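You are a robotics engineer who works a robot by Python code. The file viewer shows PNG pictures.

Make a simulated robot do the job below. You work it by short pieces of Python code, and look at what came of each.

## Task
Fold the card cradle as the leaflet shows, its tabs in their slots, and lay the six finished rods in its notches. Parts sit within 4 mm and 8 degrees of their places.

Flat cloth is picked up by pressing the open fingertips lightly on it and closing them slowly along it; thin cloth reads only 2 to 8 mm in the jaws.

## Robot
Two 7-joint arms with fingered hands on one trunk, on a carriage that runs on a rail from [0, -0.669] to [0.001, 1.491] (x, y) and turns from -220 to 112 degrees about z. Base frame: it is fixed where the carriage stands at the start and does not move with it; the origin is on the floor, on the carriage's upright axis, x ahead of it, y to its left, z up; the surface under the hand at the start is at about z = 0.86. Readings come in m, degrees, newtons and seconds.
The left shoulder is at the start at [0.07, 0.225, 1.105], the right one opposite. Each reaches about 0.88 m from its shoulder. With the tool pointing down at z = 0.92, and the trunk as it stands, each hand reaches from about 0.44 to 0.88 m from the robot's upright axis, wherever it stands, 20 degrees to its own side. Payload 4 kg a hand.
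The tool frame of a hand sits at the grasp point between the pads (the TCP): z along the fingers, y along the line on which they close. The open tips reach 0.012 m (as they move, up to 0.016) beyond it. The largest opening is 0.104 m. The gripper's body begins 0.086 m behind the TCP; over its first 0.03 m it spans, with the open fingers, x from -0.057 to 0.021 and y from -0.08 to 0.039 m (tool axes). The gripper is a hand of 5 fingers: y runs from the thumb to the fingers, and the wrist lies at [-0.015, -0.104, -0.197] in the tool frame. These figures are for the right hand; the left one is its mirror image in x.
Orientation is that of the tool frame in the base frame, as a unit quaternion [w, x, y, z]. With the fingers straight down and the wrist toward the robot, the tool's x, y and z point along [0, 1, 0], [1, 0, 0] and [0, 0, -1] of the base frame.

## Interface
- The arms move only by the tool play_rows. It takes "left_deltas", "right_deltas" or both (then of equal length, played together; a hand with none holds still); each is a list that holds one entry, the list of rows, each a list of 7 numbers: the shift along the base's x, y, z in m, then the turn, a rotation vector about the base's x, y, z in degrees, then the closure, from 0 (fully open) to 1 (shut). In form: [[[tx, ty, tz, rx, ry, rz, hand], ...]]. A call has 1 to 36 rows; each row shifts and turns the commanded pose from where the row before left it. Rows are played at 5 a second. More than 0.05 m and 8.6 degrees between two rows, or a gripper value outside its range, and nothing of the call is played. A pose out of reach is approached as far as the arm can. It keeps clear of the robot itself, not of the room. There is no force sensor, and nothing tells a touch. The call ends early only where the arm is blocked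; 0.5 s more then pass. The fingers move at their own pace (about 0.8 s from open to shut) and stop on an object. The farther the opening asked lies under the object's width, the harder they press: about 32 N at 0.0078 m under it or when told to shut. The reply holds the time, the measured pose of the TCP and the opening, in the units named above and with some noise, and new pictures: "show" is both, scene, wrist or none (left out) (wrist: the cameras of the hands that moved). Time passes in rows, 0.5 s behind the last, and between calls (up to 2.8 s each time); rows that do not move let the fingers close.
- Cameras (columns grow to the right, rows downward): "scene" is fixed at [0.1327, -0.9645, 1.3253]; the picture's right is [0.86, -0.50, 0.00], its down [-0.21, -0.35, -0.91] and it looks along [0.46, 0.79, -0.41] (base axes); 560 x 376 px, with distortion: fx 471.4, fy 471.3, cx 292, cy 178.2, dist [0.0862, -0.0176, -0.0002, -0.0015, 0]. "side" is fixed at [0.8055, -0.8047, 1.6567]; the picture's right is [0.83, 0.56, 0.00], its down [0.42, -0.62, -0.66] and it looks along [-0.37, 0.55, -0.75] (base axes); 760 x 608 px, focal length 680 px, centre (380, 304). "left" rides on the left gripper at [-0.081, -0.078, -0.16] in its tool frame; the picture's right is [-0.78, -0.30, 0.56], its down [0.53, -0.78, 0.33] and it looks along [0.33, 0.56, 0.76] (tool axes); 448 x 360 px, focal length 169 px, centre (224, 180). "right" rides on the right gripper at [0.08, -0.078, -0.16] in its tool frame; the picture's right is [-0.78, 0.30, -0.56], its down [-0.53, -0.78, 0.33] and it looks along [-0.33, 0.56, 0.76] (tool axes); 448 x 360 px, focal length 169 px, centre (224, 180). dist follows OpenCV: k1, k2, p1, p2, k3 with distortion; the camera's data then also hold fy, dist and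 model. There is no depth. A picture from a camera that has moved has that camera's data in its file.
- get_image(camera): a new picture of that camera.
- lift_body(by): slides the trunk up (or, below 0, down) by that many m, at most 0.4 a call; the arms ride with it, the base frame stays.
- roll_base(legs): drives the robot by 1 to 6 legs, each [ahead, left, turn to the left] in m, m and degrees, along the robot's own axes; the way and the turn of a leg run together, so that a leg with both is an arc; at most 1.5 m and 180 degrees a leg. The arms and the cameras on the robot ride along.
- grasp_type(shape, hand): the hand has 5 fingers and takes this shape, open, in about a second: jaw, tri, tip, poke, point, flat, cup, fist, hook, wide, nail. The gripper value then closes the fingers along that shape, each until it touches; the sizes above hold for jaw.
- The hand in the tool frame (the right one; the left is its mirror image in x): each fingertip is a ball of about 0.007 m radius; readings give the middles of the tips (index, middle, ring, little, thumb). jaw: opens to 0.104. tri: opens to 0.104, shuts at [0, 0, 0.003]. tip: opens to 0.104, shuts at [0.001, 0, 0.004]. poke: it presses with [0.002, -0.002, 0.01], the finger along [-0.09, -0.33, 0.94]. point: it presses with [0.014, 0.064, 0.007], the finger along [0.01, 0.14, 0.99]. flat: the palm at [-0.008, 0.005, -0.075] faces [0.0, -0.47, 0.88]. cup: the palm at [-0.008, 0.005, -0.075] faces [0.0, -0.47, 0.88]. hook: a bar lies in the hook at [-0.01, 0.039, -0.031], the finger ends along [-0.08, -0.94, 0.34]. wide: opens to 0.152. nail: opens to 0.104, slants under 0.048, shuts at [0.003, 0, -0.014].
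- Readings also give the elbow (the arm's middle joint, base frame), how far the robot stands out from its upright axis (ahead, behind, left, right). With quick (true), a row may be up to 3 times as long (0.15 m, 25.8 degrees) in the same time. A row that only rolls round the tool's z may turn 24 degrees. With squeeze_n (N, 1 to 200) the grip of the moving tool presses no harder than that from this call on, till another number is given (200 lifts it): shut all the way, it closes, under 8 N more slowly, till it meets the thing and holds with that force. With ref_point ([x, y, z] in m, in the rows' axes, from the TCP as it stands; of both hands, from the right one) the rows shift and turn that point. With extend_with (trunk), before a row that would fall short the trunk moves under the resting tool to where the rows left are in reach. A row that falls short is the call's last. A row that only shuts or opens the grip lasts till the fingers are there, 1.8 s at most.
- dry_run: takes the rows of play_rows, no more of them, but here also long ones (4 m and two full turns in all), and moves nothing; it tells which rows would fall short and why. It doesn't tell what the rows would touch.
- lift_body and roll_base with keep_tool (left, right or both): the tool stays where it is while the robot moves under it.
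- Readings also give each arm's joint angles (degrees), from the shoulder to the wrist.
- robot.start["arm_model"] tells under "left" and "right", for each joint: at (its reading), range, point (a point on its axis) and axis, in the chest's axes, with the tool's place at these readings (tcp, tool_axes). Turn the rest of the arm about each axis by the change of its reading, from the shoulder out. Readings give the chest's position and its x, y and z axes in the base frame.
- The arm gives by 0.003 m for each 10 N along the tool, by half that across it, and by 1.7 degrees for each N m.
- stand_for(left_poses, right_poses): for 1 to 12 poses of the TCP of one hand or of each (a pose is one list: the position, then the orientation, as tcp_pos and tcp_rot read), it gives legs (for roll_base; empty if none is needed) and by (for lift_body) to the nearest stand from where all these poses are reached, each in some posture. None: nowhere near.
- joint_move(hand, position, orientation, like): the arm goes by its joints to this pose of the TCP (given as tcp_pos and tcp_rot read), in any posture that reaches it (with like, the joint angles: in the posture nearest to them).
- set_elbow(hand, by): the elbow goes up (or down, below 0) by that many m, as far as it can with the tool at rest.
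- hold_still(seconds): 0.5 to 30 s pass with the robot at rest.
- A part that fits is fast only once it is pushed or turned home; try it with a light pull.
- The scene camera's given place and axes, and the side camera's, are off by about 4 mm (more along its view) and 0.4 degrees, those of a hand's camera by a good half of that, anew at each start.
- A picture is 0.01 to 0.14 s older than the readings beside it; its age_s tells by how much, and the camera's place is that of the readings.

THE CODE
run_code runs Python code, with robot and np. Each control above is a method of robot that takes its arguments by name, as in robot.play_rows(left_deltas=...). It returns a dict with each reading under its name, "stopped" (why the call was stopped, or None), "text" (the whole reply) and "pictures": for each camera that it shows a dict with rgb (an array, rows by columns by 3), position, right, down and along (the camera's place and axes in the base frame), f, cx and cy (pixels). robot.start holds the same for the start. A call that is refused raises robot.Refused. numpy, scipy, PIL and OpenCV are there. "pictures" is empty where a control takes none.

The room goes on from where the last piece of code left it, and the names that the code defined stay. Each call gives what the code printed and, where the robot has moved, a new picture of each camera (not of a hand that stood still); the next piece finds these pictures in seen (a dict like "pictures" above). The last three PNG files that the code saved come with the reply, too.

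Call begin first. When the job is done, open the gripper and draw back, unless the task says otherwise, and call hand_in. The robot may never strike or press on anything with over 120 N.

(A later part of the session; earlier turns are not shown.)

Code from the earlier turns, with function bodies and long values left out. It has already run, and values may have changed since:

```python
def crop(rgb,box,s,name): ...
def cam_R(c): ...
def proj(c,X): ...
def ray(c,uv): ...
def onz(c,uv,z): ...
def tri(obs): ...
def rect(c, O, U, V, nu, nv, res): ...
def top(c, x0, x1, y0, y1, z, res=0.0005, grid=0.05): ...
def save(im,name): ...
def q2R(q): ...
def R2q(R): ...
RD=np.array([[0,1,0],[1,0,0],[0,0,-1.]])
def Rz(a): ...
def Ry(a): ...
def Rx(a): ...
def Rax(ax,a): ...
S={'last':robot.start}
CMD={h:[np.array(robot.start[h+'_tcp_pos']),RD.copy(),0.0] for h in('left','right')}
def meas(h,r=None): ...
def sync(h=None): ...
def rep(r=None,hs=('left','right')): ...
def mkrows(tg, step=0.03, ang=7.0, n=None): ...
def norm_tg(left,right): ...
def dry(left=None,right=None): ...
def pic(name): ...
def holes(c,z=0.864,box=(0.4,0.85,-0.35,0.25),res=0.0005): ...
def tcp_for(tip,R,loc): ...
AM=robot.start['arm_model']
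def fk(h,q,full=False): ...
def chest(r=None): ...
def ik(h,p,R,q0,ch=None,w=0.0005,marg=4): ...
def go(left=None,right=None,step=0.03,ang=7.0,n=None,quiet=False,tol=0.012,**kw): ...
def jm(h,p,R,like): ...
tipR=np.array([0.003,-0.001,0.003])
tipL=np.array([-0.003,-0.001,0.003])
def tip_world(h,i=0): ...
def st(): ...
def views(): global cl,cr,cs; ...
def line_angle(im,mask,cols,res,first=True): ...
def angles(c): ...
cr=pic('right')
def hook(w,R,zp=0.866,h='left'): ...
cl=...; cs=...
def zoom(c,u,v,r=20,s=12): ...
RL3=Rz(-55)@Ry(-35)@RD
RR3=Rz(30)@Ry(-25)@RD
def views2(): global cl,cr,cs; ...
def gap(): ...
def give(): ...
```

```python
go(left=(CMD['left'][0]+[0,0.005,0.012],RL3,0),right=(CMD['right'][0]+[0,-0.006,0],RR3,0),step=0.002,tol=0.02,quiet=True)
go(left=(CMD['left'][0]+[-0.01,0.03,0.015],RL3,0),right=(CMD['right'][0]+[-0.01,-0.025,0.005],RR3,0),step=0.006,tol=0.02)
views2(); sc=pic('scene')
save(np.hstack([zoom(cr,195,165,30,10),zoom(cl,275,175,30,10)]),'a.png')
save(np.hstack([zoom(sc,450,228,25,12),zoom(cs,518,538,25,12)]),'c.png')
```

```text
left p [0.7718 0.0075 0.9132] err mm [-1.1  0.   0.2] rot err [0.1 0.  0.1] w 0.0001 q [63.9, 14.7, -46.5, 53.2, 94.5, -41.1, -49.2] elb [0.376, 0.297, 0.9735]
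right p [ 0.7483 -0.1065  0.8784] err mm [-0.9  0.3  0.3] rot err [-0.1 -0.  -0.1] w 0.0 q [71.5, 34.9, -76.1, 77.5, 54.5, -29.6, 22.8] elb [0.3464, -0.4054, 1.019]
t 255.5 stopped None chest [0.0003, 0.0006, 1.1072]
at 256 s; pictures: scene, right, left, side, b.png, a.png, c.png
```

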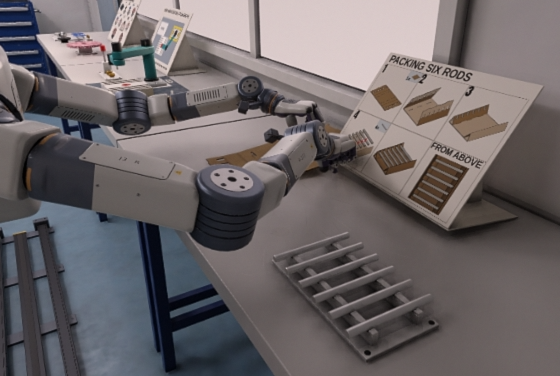

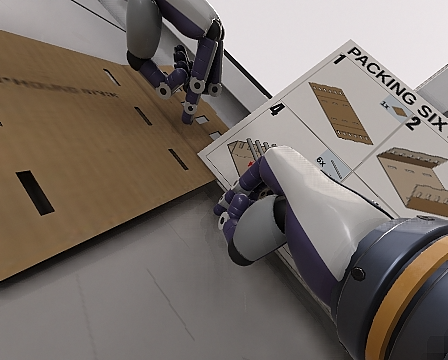

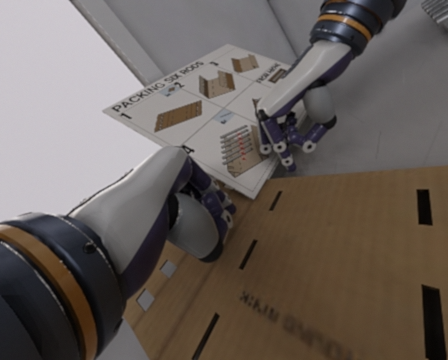

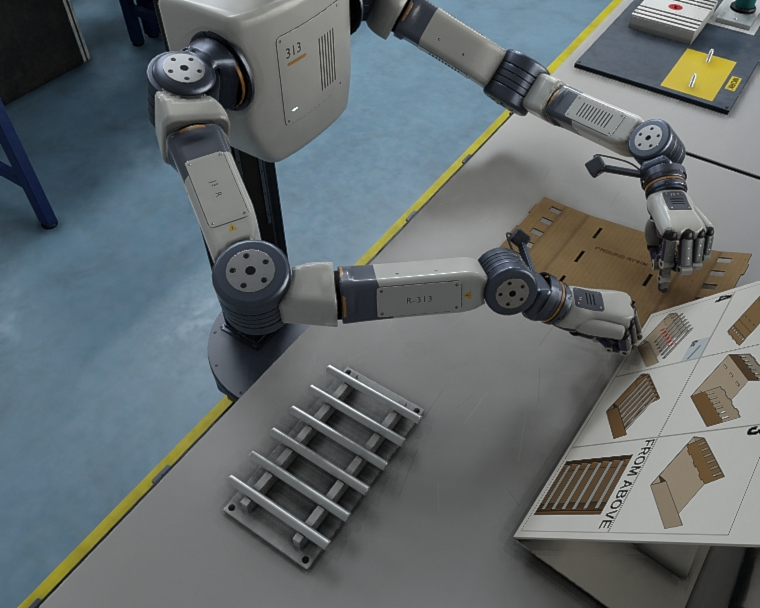

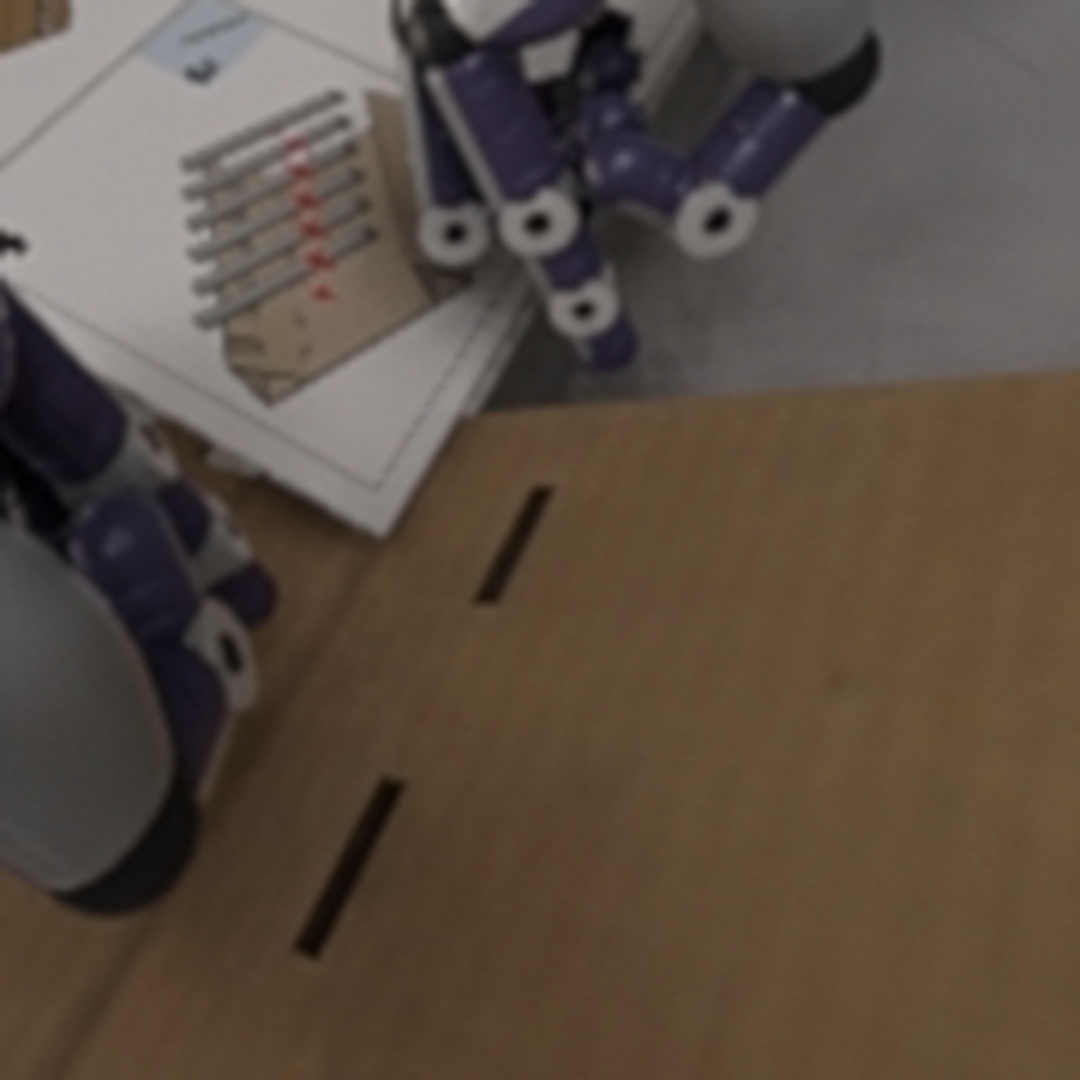

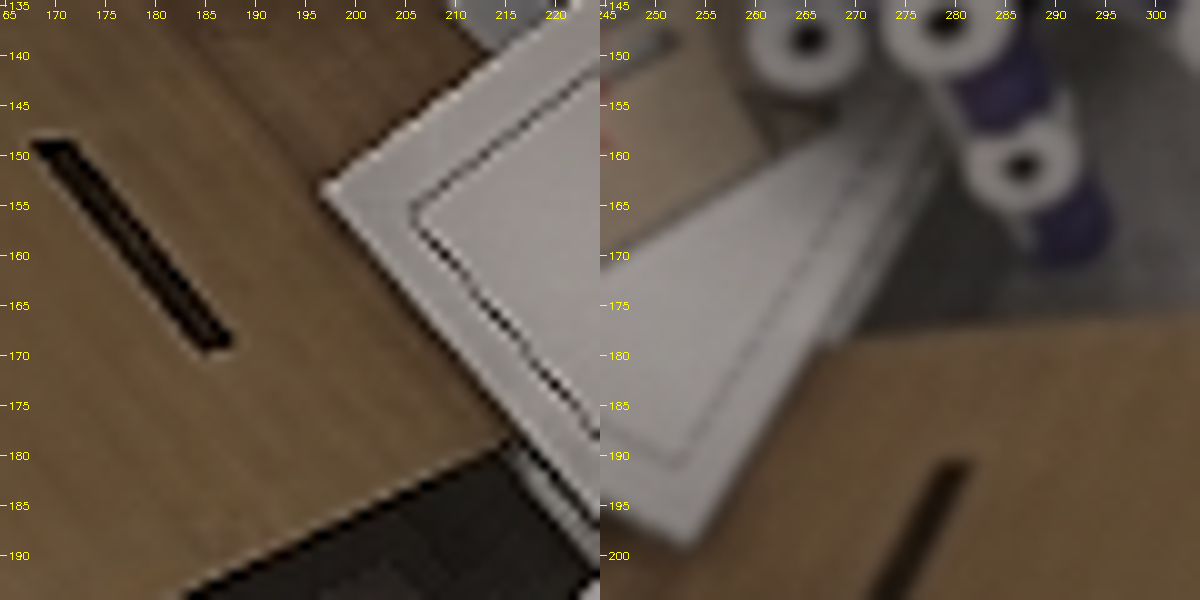

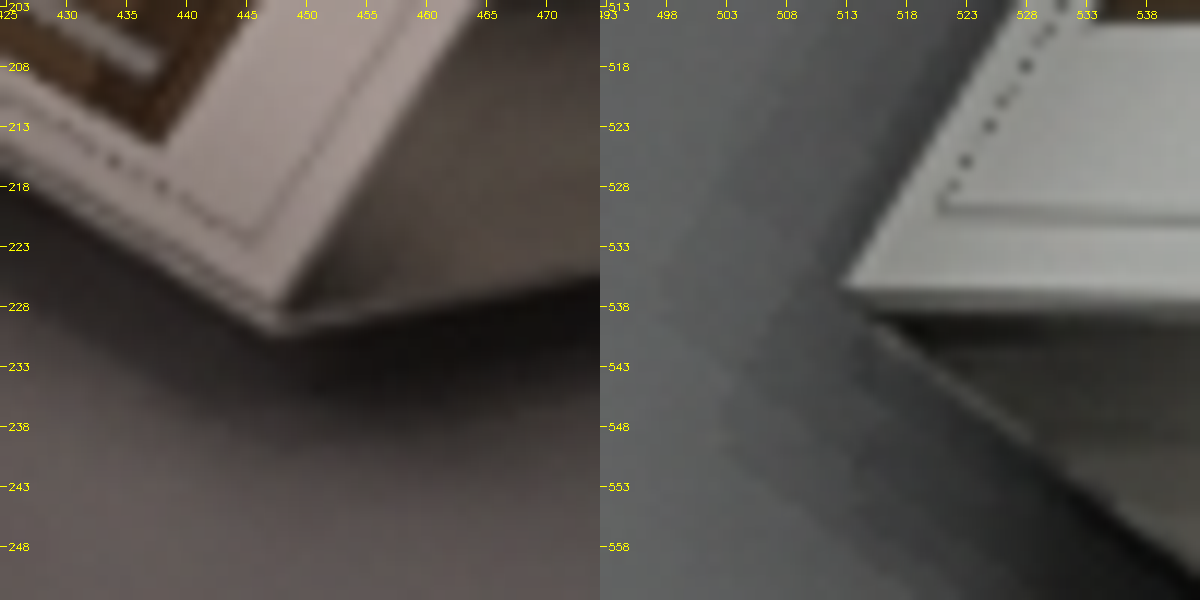

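```python
print('corner',tri([(cr,(196.3,153.3)),(cl,(253.5,199.3))]))
print('card edge',tri([(cr,(215.5,178.5)),(cl,(266,179.3))]))
print('slot far',tri([(cr,(186,169)),(cl,(280,191))]))
print('RF',tri([(sc,(446.5,227.5)),(cs,(512.5,536.5))]))
print('foot back R',onz(sc,(519,220),0.862))
print('TR',tri([(sc,(543,85)),(cs,(775,547))]))
crop(cs['rgb'],(490,180,760,330),5,'a.png')
crop(sc['rgb'],(190,110,390,200),7,'b.png')
```

```text
corner (array([ 0.76976901, -0.03193354,  0.89055391]), [array([ 0.3, -0.2]), array([0.3, 0.2])])
card edge (array([ 0.76926806, -0.07233721,  0.88841099]), [array([ 0.7, -0.5]), array([0.6, 0.4])])
slot far (array([ 0.73834078, -0.04679169,  0.88497915]), [array([ 0.5, -0.3]), array([0.5, 0.3])])
RF (array([ 0.7550533 , -0.45423477,  0.88797993]), [array([0.1, 0.1]), array([ 0. , -0.1])])
foot back R [ 0.93714844 -0.47211765  0.862     ]
TR (array([ 0.94733023, -0.45314206,  1.12444435]), [array([0.2, 0.1]), array([-0. , -0.6])])
at 256 s; pictures: a.png, b.png
```

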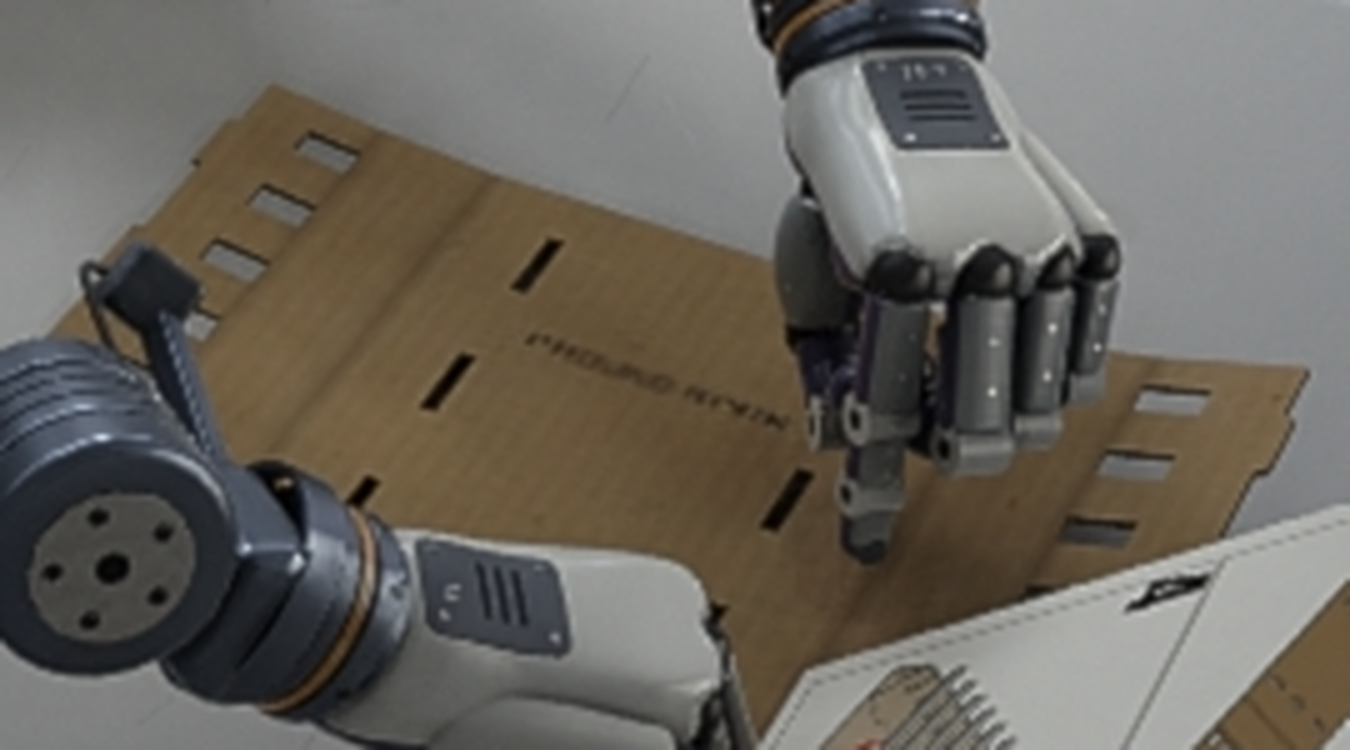

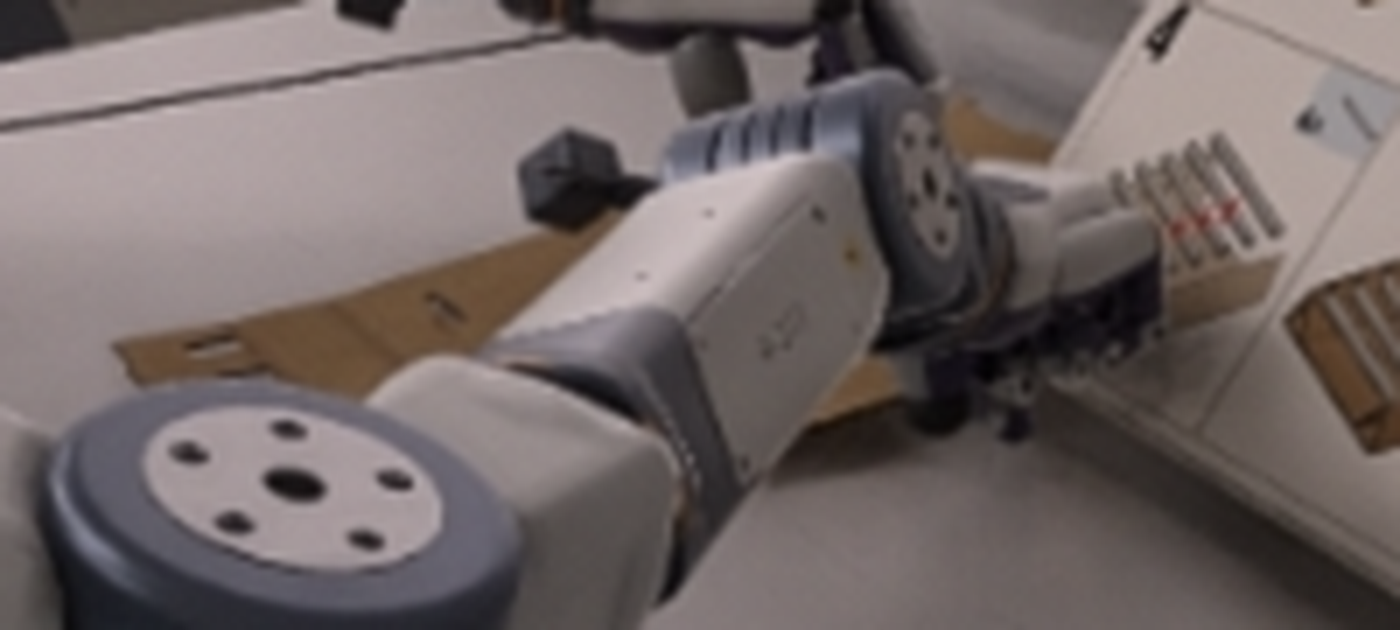

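```python
RR4=Rz(5)@Ry(-50)@RD
# face: front edge x at y=-0.24 is 0.762 (z 0.889), slope 0.192/0.236
def face_x(z): return 0.762+(z-0.889)*0.814
wl=[(tcp_for([0.75,0.05,0.95],RL3,tipL),RL3,0),(tcp_for([0.75,0.09,0.96],RL3,tipL),RL3,0)]
wr=[(tcp_for([0.73,-0.14,0.93],RR3,tipR),RR3,0),(tcp_for([face_x(0.97)-0.025,-0.24,0.97],RR4,tipR),RR4,0)]
r=dry(left=wl+wl[-1:],right=wr+[(tcp_for([0.88,-0.24,0.98],RR4,tipR),RR4,0)]); assert 'every row is in reach' in r['text']
go(left=wl,right=wr,step=0.025)
for k in range(12):
    go(right=(CMD['right'][0]+[0.006,0,0.0005],RR4,0),step=0.003,quiet=True); e=(meas('right')[0]-CMD['right'][0])*1000; print(np.round(tip_world('right'),4),np.round(e,1))
    if np.linalg.norm(e)>3.0: break
views2(); crop(cl['rgb'],(190,60,370,240),6,'b.png')
```

```text
every row is in reach
left fingertips at the last pose, as now bent (base frame): [[0.749, 0.09, 0.961], [0.74, 0.122, 1.0], [0.75, 0.138, 1.005], [0.757, 0.149, 1.01], [0.73, 0.11, 0.995]]
right fingertips at the last pose, as now bent (base frame): [[0.881, -0.242, 0.981], [0.841, -0.256, 1.01], [0.834, -0.273, 1.012], [0.828, -0.285, 1.015], [0.845, -0.241, 1.007]]
left p [0.7514 0.0942 0.9635] err mm [-0.5  1.7  0.5] rot err [0.1 0.  0.1] w 0.0001 q [64.7, 26.9, -44.5, 64.0, 97.7, -47.4, -44.4] elb [0.3576, 0.3639, 0.9852]
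right p [ 0.8007 -0.2431  0.971 ] err mm [-0.8  0.  -1.7] rot err [-0.2 -0.1  0.1] w 0.0 q [55.3, 38.0, -48.0, 82.0, 0.9, -29.7, 56.8] elb [0.3049, -0.4241, 0.9563]
t 257.8 stopped None chest [-0.0005, -0.0003, 1.1038]
[ 0.8105 -0.2412  0.9716] [ 0.1 -0.7 -0.8]
[ 0.8152 -0.2415  0.9732] [-1.2 -1.   0.3]
[ 0.8198 -0.242   0.9716] [-1.7 -1.3  0.7]
[ 0.8252 -0.2405  0.9739] [-1.9 -0.2  1.8]
[ 0.8274 -0.2412  0.9739] [-3.6 -0.3  2.4]
at 262 s; pictures: scene, right, left, side, a.png, b.png
```

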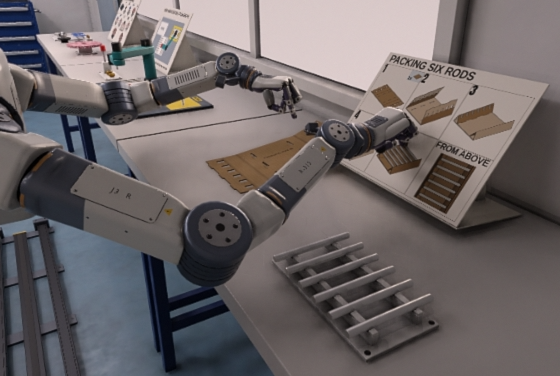

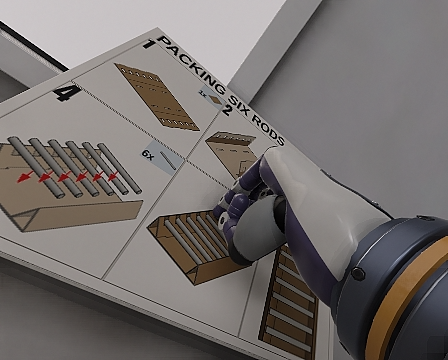

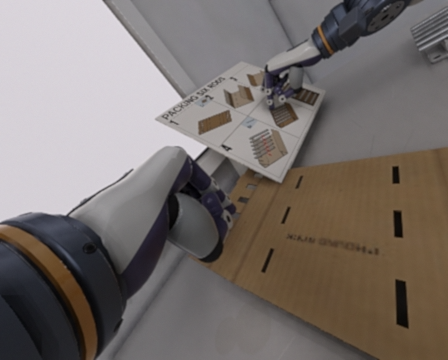

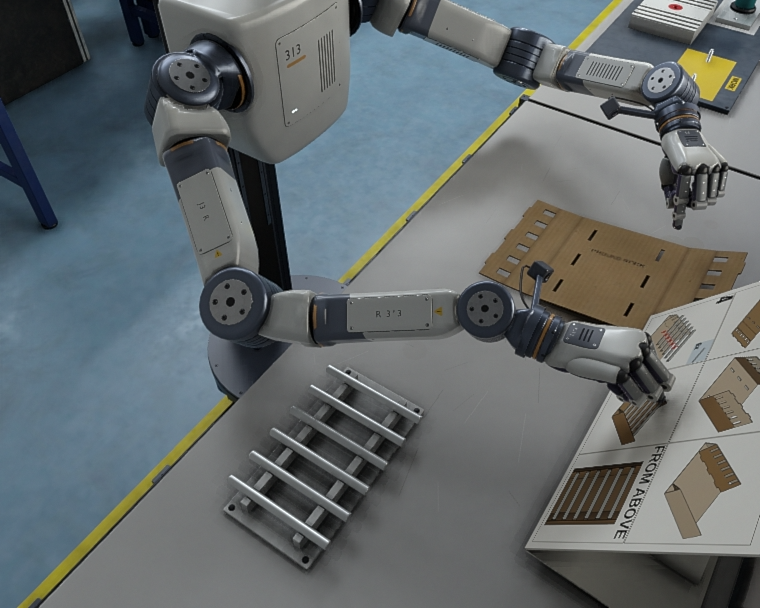

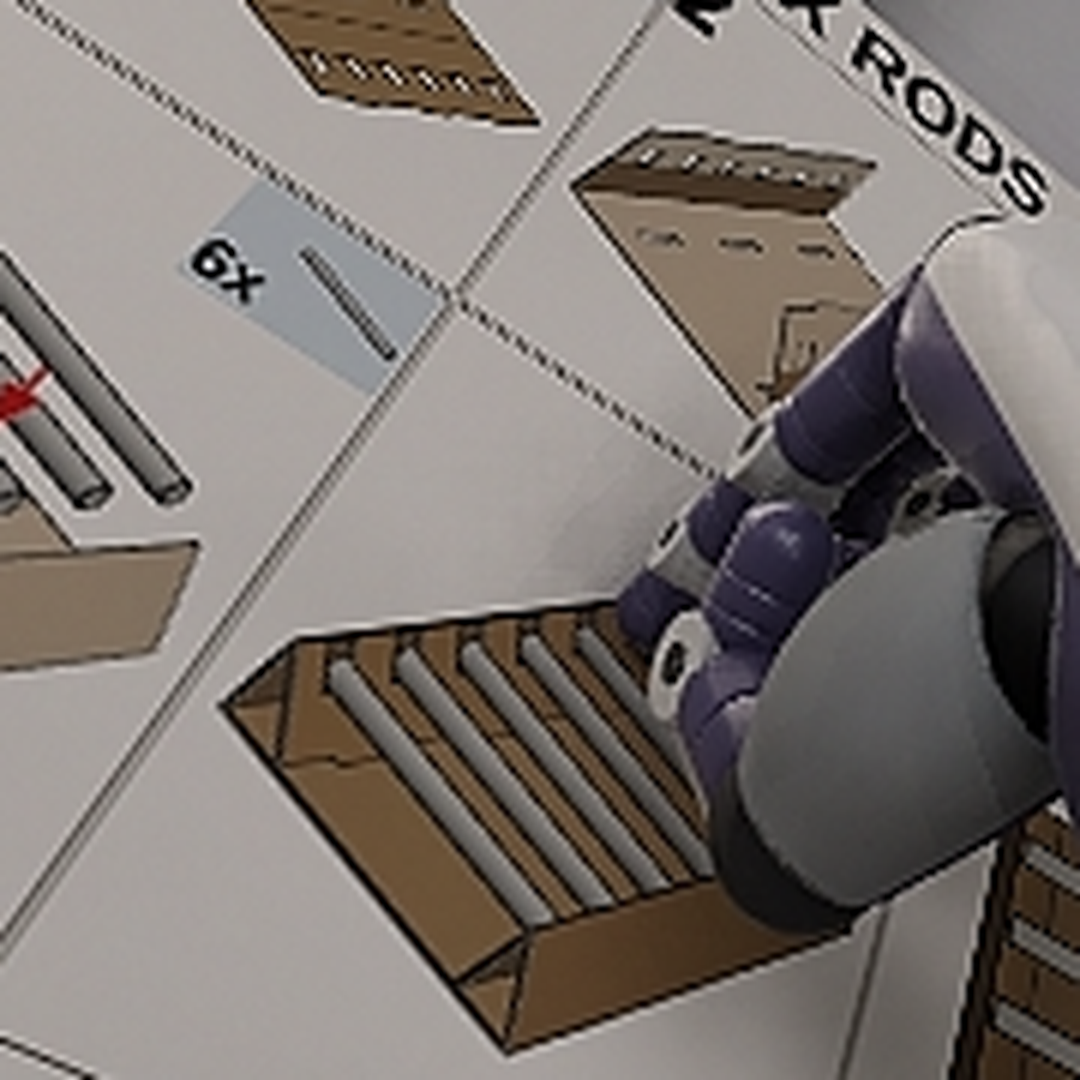

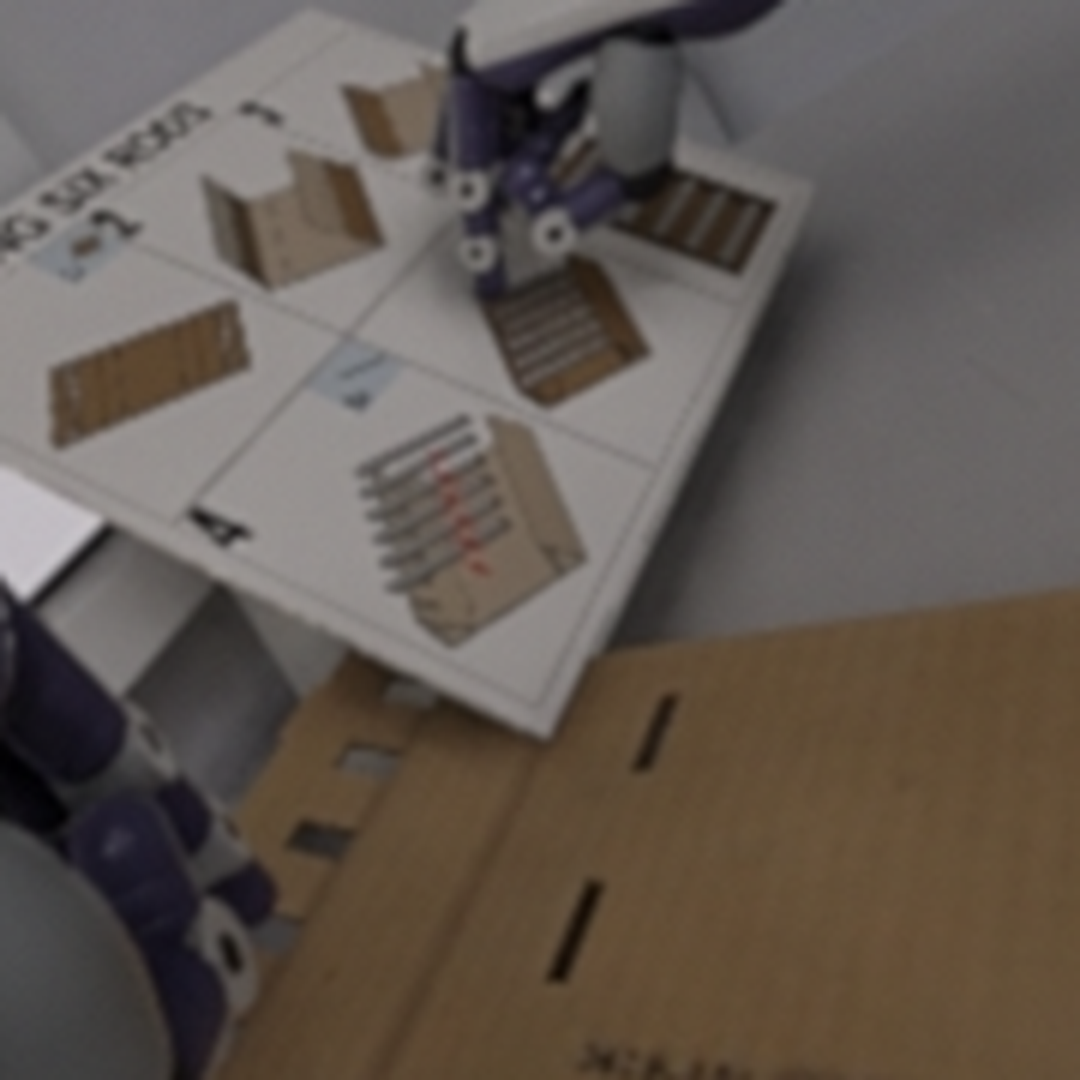

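```python
import time
views2()
```

```text
at 262 s; pictures: b.png, a.png
```

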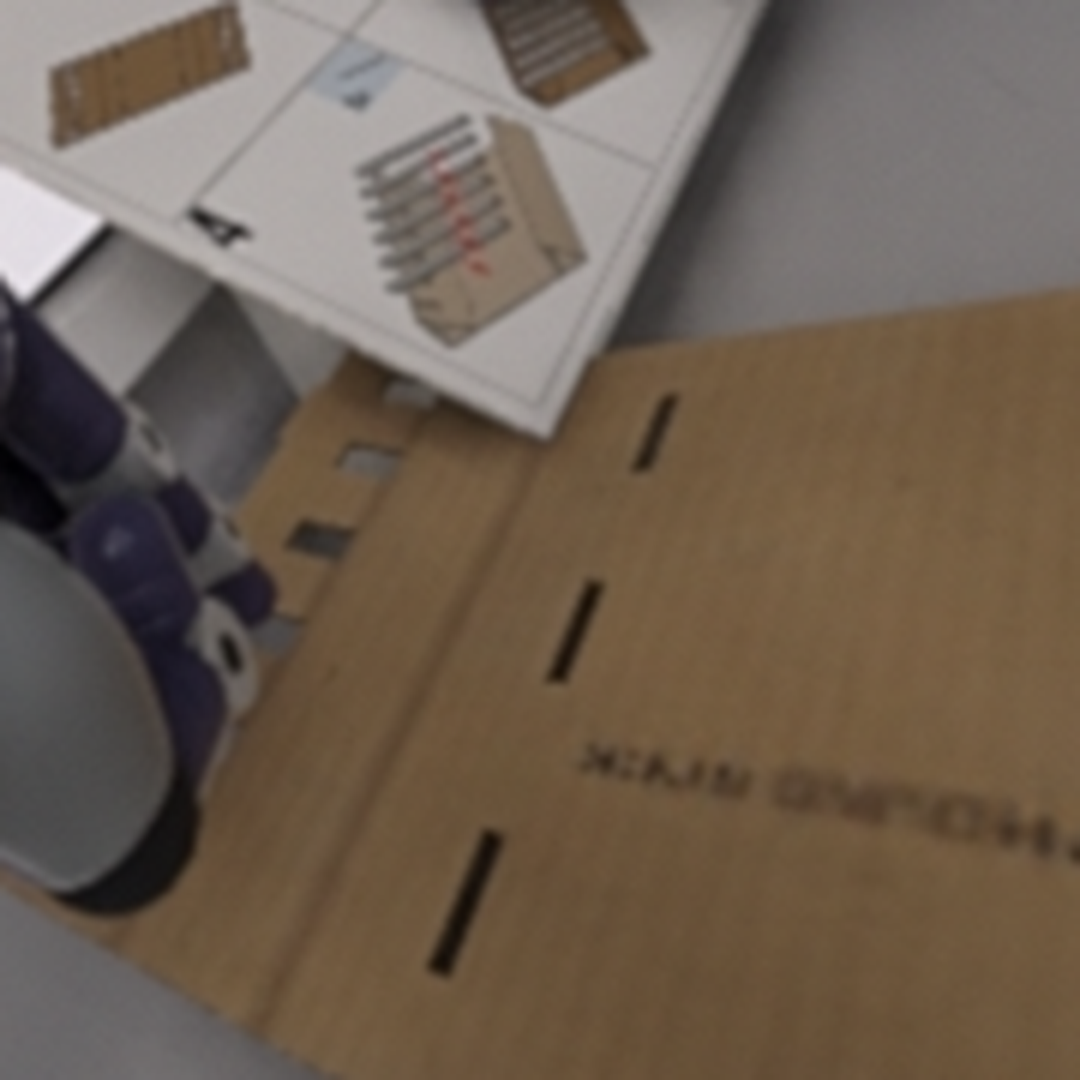

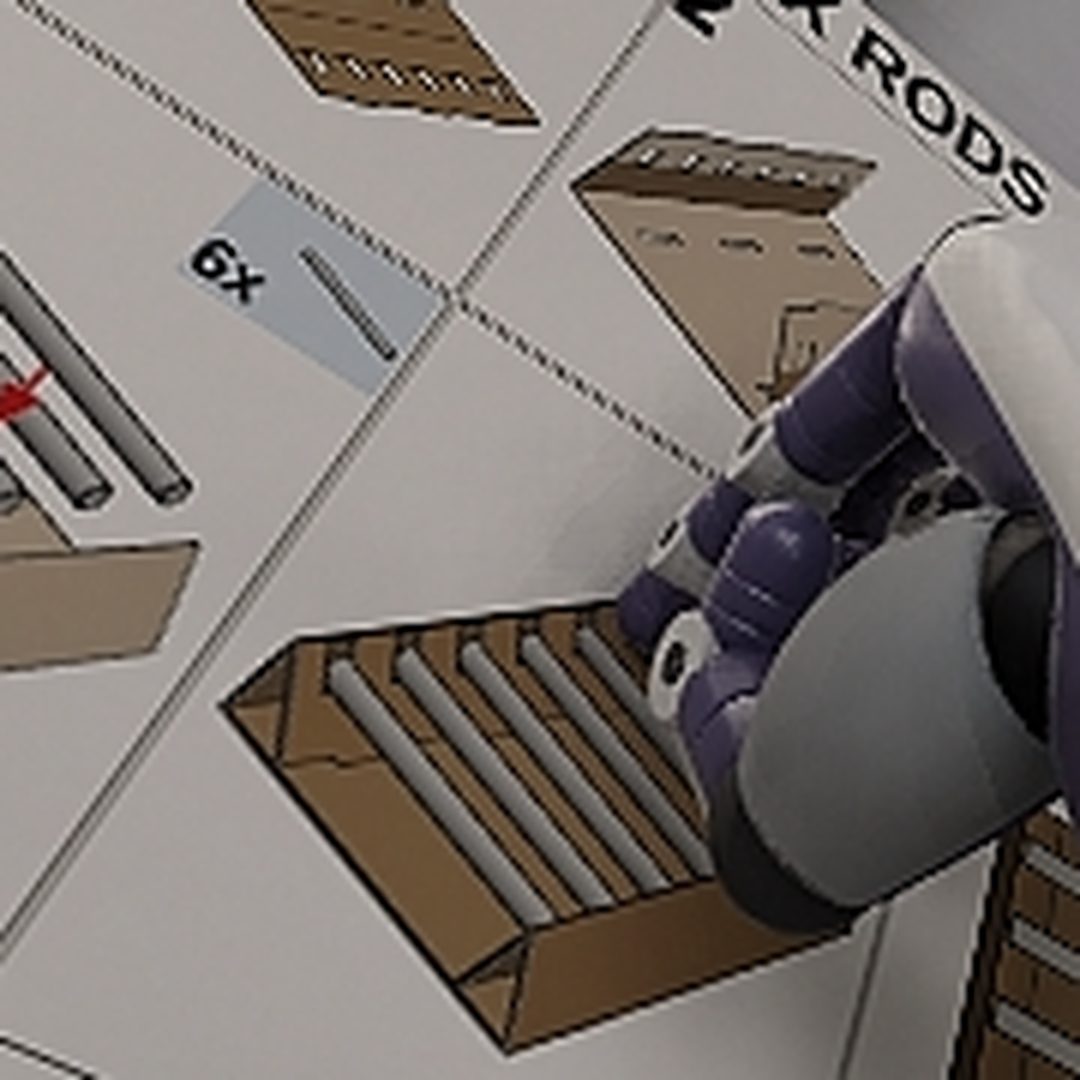

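```python
cc=pic('scene')
crop(cs['rgb'],(0,0,760,608),1.6,'a.png'); crop(cc['rgb'],(0,0,560,376),2.2,'b.png'); crop(cl['rgb'],(0,0,448,360),2.5,'c.png')
rep()
```

```text
left p [0.7495 0.0932 0.9648] err mm [-2.4  0.7  1.8] rot err [ 0.2 -0.1  0.2] w 0.0001 q [64.7, 26.9, -44.5, 64.0, 97.7, -47.4, -44.4] elb [0.3576, 0.3639, 0.9852]
right p [ 0.8279 -0.2434  0.9776] err mm [-3.6 -0.3  2.4] rot err [-0.1 -0.1  0.3] w 0.0 q [59.2, 34.6, -49.4, 73.9, 2.8, -26.2, 54.6] elb [0.3251, -0.4062, 0.9714]
t 262.5 stopped None chest [-0.0006, -0.0001, 1.102]
at 262 s; pictures: a.png, b.png, c.png
```

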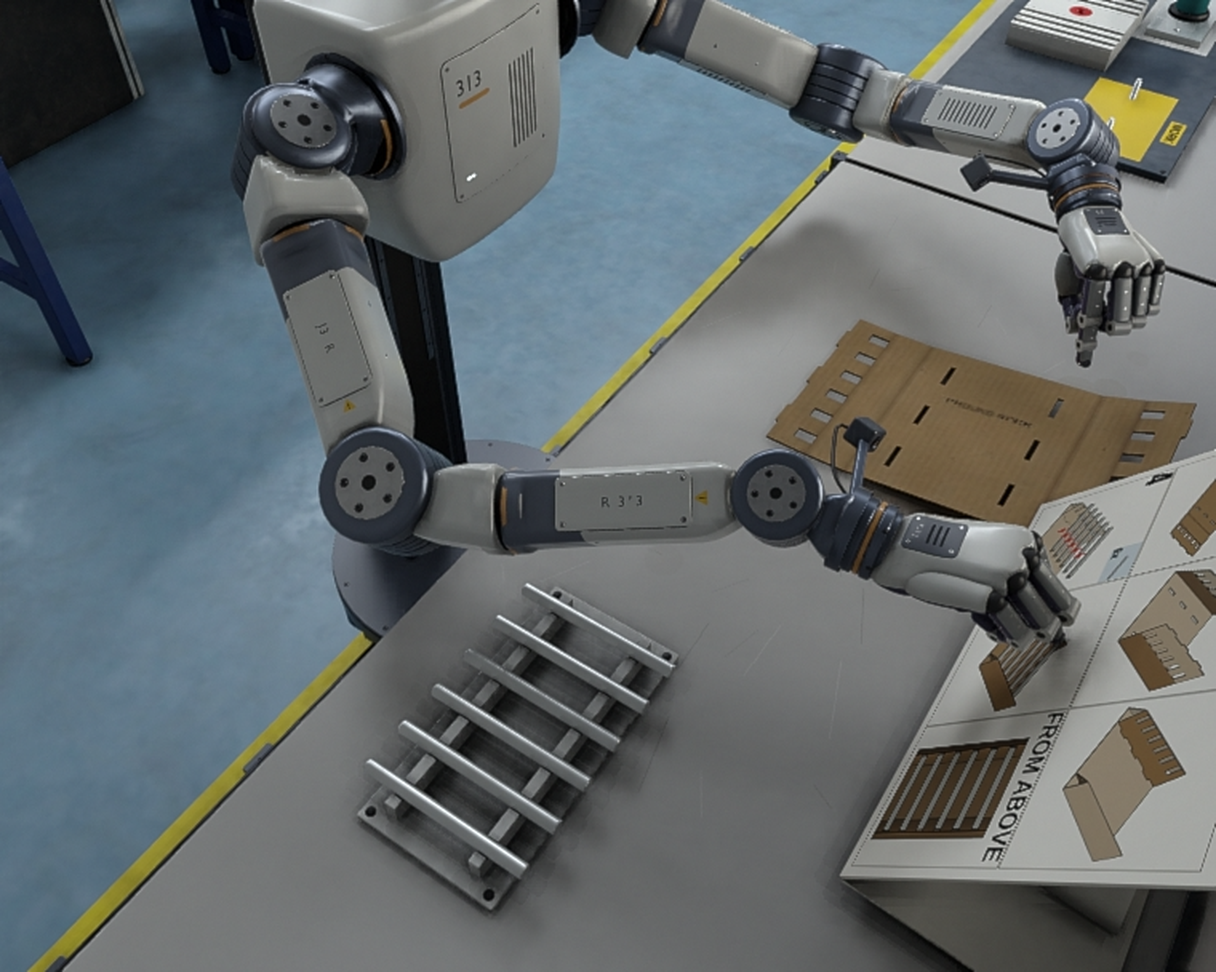

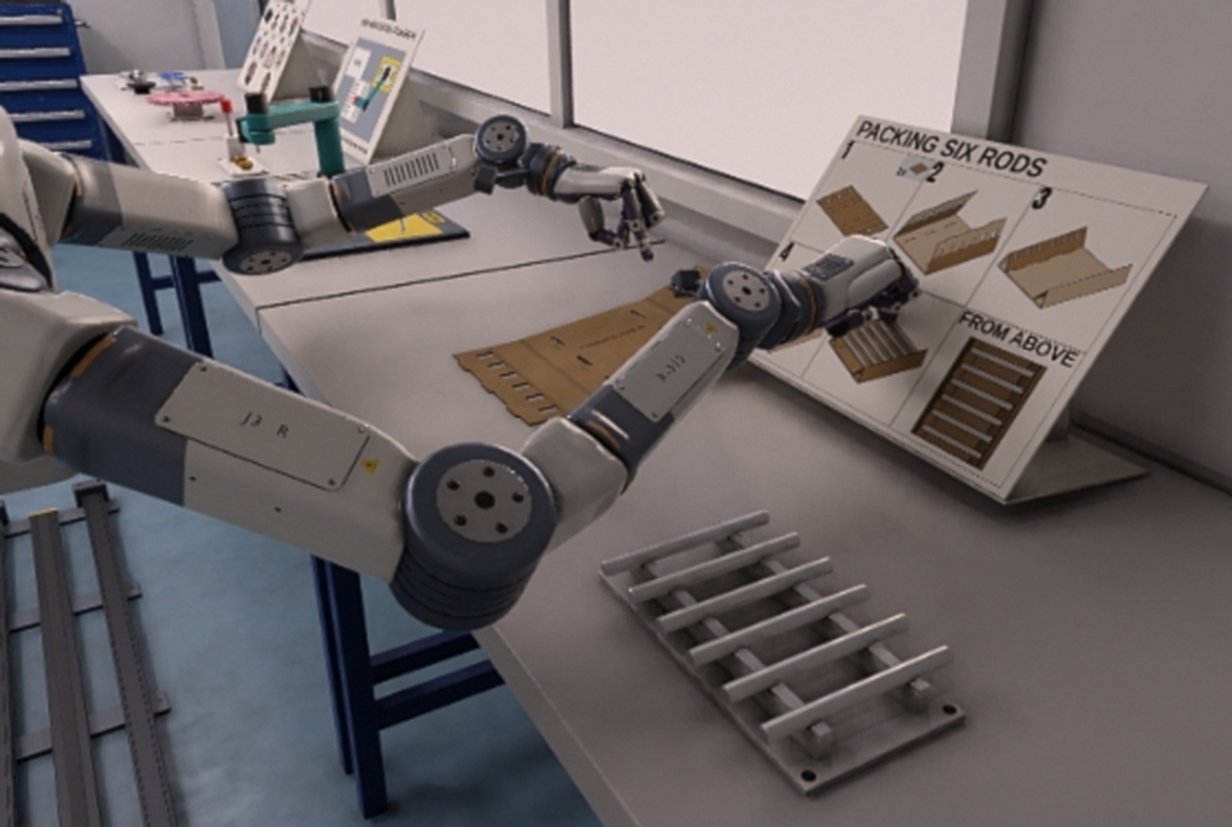

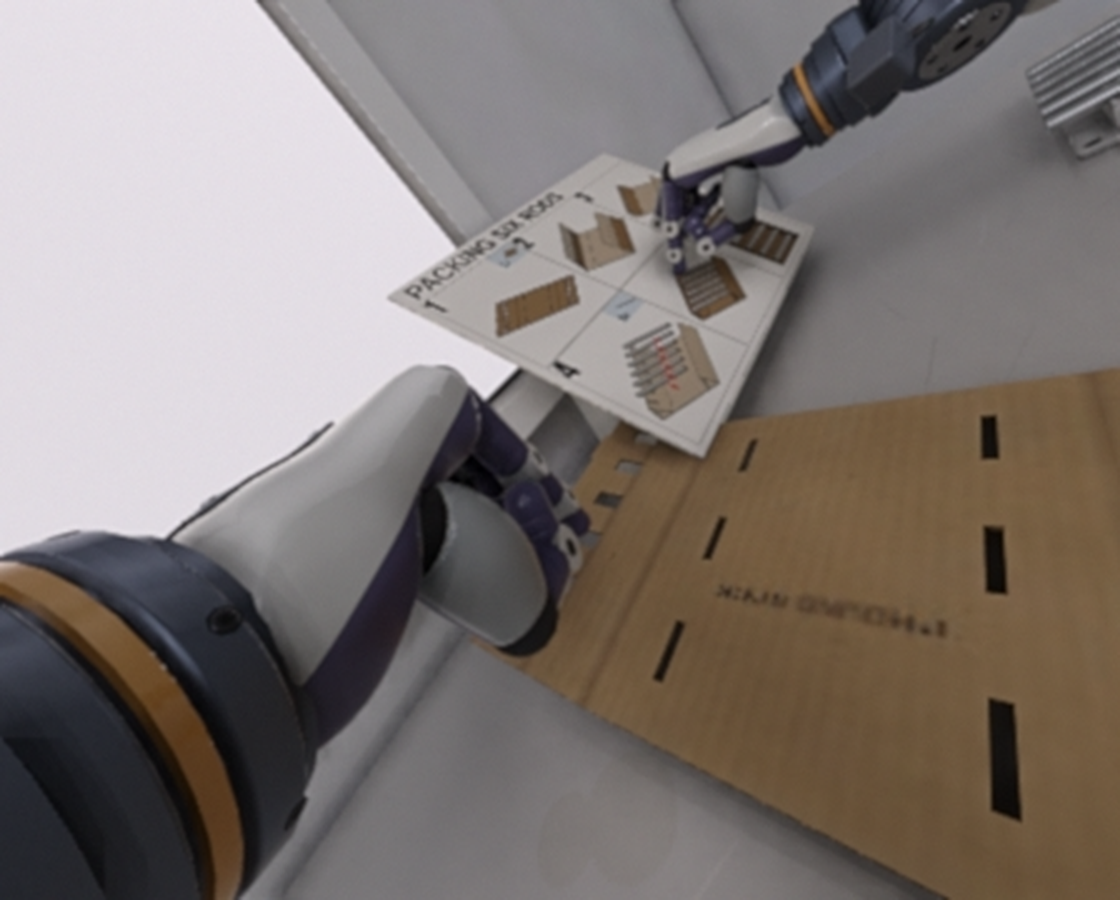

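```python
p,R,g=CMD['right']
go(right=(p+[-0.04,0,0.03],R,0))
cs=pic('side'); cl=pic('left')
save(np.hstack([zoom(cs,688,248,20,12),zoom(cl,233,282,20,12)]),'a.png')
save(np.hstack([zoom(cs,650,318,20,12),zoom(cl,282,182,20,12)]),'b.png')
print(tri([(cs,(687.5,247.5)),(cl,(233,282))]))
print(AM['left']['range'],AM['right']['range'])
print(S['last']['text'])
```

```text
right p [ 0.7919 -0.2435  1.0054] err mm [ 0.4 -0.4  0.2] rot err [-0.2 -0.2  0.3] w 0.0 q [58.8, 40.4, -49.6, 85.6, 5.7, -33.3, 55.3] elb [0.3073, -0.4353, 0.9743]
t 264.0 stopped None chest [-0.0005, 0.0015, 1.1036]
(array([0.77506946, 0.14053563, 0.8878224 ]), [array([ 0.6, -0.3]), array([ 0.8, -0. ])])
[[-66.0, 170.0], [-23.0, 147.0], [-147.0, 147.0], [2.0, 144.0], [-164.0, 164.0], [-115.0, 115.0], [-172.0, 172.0]] [[-66.0, 170.0], [-23.0, 147.0], [-147.0, 147.0], [2.0, 144.0], [-164.0, 164.0], [-115.0, 115.0], [-172.0, 172.0]]
time_s: 264.0
left_tcp_pos: [0.7505, 0.0934, 0.9639]
left_tcp_rot: [0.286, 0.909, 0.288, 0.092]
left_gripper_width: 0.0001
left_shape: poke
left_fingertips: [[-0.0025, -0.0001, 0.0032], [0.0075, -0.003, -0.0473], [0.0251, -0.0071, -0.0549], [0.0362, -0.0083, -0.0621], [-0.0074, -0.0023, -0.0403]]
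left_joint angles: [64.6, 26.9, -44.5, 64.0, 97.7, -47.4, -44.4]
left_elbow: [0.3576, 0.3639, 0.9852]
right_tcp_pos: [0.7919, -0.2435, 1.0054]
right_tcp_rot: [0.287, 0.61, 0.67, 0.312]
right_gripper_width: 0.0
right_shape: poke
right_fingertips: [[0.0018, 0.0007, 0.0033], [-0.0092, -0.004, -0.0468], [-0.0249, -0.0067, -0.0549], [-0.0373, -0.0086, -0.062], [0.0052, -0.0032, -0.0413]]
right_joint angles: [58.8, 40.4, -49.6, 85.6, 5.7, -33.3, 55.3]
right_elbow: [0.3073, -0.4353, 0.9743]
right joints allow a turn about the tool's z of: [190.0, -30.0]
trunk travel left (down, up): [-0.6, 0.34]
robot x, y, heading: [-0.0007, 0.0028, 0.3]
stands out: [0.805, 0.228, 1.711, 0.889]
chest position: [-0.0005, 0.0015, 1.1036]
chest axes: [[1.0, 0.0, 0.0001], [0.0, 1.0, 0.0], [-0.0001, 0.0, 1.0]]
at 264 s; pictures: scene, right, side, a.png, b.png
```

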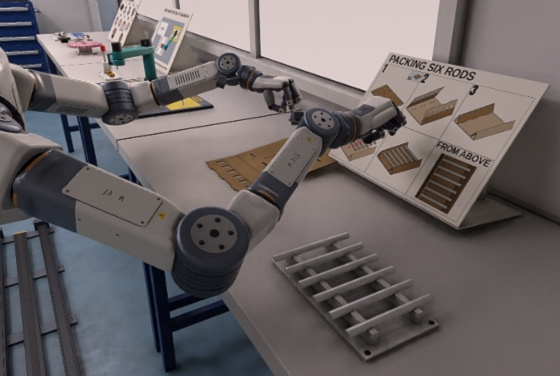

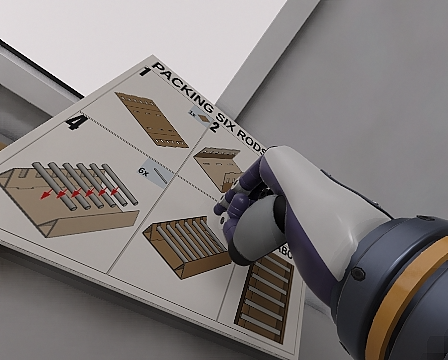

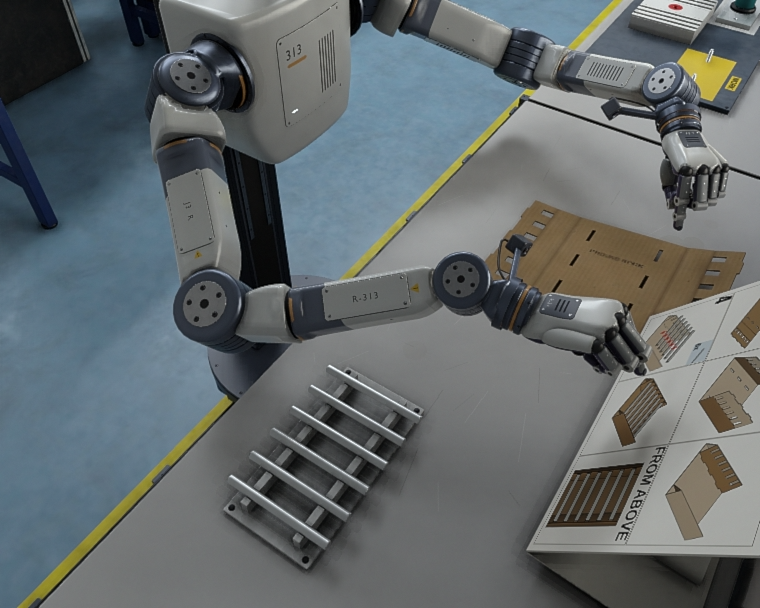

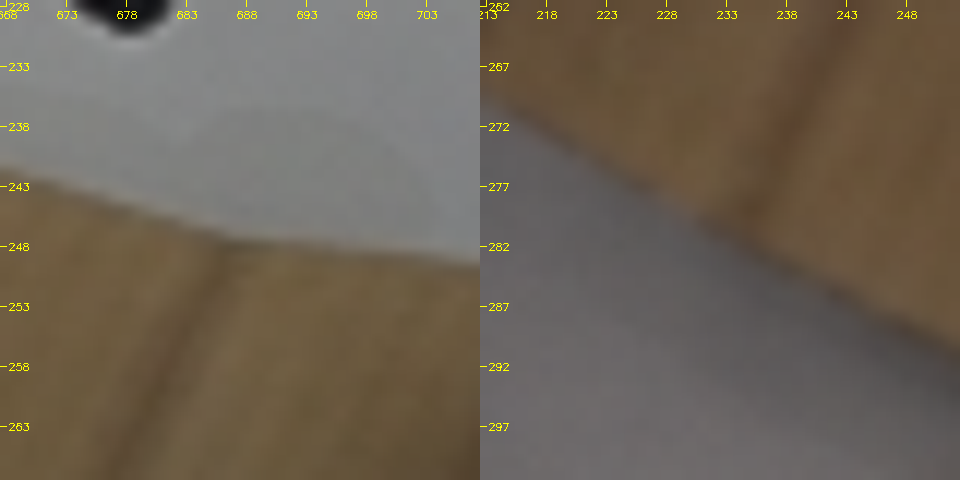

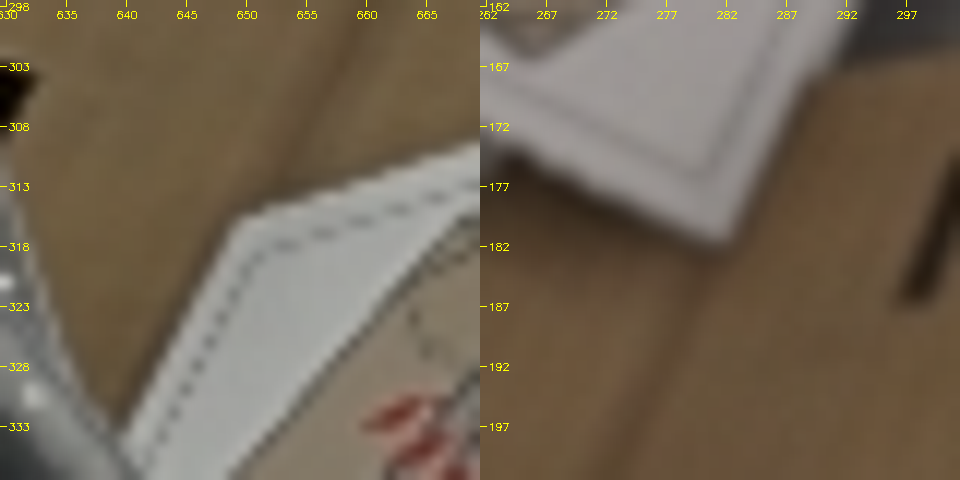

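```python
E=tri([(cs,(686.5,247.7)),(cl,(233.5,281))]); Cn=tri([(cs,(649.3,315.6)),(cl,(282,181.8))]); print(E,Cn)
def Rscoop(psi,tilt):
    h=np.array([np.cos(np.radians(psi)),np.sin(np.radians(psi)),0]); c,s=np.cos(np.radians(tilt)),np.sin(np.radians(tilt))
    z=c*h+[0,0,-s]; y=-s*h+[0,0,-c]; return np.c_[np.cross(y,z),y,z]
c0,Rc0=chest()
for psi in(-30,-45,-60,-75,-90,-120):
  for tilt in (15,30):
    R=Rscoop(psi,tilt); out=[]
    for q0 in ([70,20,-60,80,40,-60,30],[65,27,-45,64,97,-47,-44],[65,27,-45,64,-90,60,100],[65,27,-45,64,120,-70,-120]):
        out.append(ik('left',[0.77,0.13,0.887],R,q0))
    out.sort(key=lambda o:o[1]+o[2]); print(psi,tilt,out[0])
```

```text
(array([0.77411803, 0.13920695, 0.88818332]), [array([ 0.9, -0.4]), array([ 1.2, -0. ])]) (array([ 0.77248234, -0.03887822,  0.88916675]), [array([ 0.1, -0. ]), array([ 0., -0.])])
-30 15 (array([ 48.5,   1.7,  -7.5,  72.5,  21.4, -84.8, 160.8]), np.float64(0.0), np.float64(0.0), array([0.337, 0.234, 0.893]))
-30 30 (array([ 59.5,   2.6, -15. ,  59.4,  22.5, -94.9, 164.8]), np.float64(0.0), np.float64(0.0), array([0.372, 0.237, 0.948]))
-45 15 (array([ 53.9,  12.1, -18.8,  65.1,  44.1, -81.7, 150.4]), np.float64(0.0), np.float64(0.0), array([0.35 , 0.292, 0.923]))
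-45 30 (array([ 62.5,   5.4, -16.3,  53.6,  31.3, -94.4, 148.9]), np.float64(0.0), np.float64(0.0), array([0.379, 0.253, 0.964]))
-60 15 (array([ 60.4,  13.5, -21.1,  52.2,  55.5, -83.5, 131.2]), np.float64(0.0), np.float64(0.0), array([0.368, 0.299, 0.956]))
-60 30 (array([ 68.5,   8.7, -24. ,  43. ,  44.2, -92.1, 132.9]), np.float64(0.0), np.float64(0.0), array([0.39 , 0.27 , 0.997]))
-75 15 (array([ 72.4,  12.5, -31.5,  28.6,  69.9, -84.3, 108.4]), np.float64(0.0), np.float64(0.0), array([0.393, 0.29 , 1.019]))
-75 30 (array([ 79.4,   7.6, -37.8,  21.3,  60.2, -87.9, 111.4]), np.float64(0.0), np.float64(0.0), array([0.405, 0.26 , 1.057]))
-90 15 (array([ 81.4,   6.7, -22. ,   7. ,  60.4, -86.5,  86.2]), np.float64(13.7), np.float64(4.3), array([0.407, 0.259, 1.071]))
-90 30 (array([ 84.6,   3.3, -27.5,   6.9,  50.5, -87.2,  90.8]), np.float64(11.3), np.float64(3.6), array([0.41 , 0.237, 1.089]))
-120 15 (array([  87.8,    7.2, -126.5,    7. ,  -21. ,   87.6, -116.6]), np.float64(50.4), np.float64(16.2), array([0.408, 0.253, 1.079]))
-120 30 (array([ 86.5,   4.2, -61.5,   7. ,  81.5, -88.4,  65.9]), np.float64(38.4), np.float64(12.3), array([0.41 , 0.234, 1.093]))
at 264 s; pictures: none, as the robot has not moved
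```

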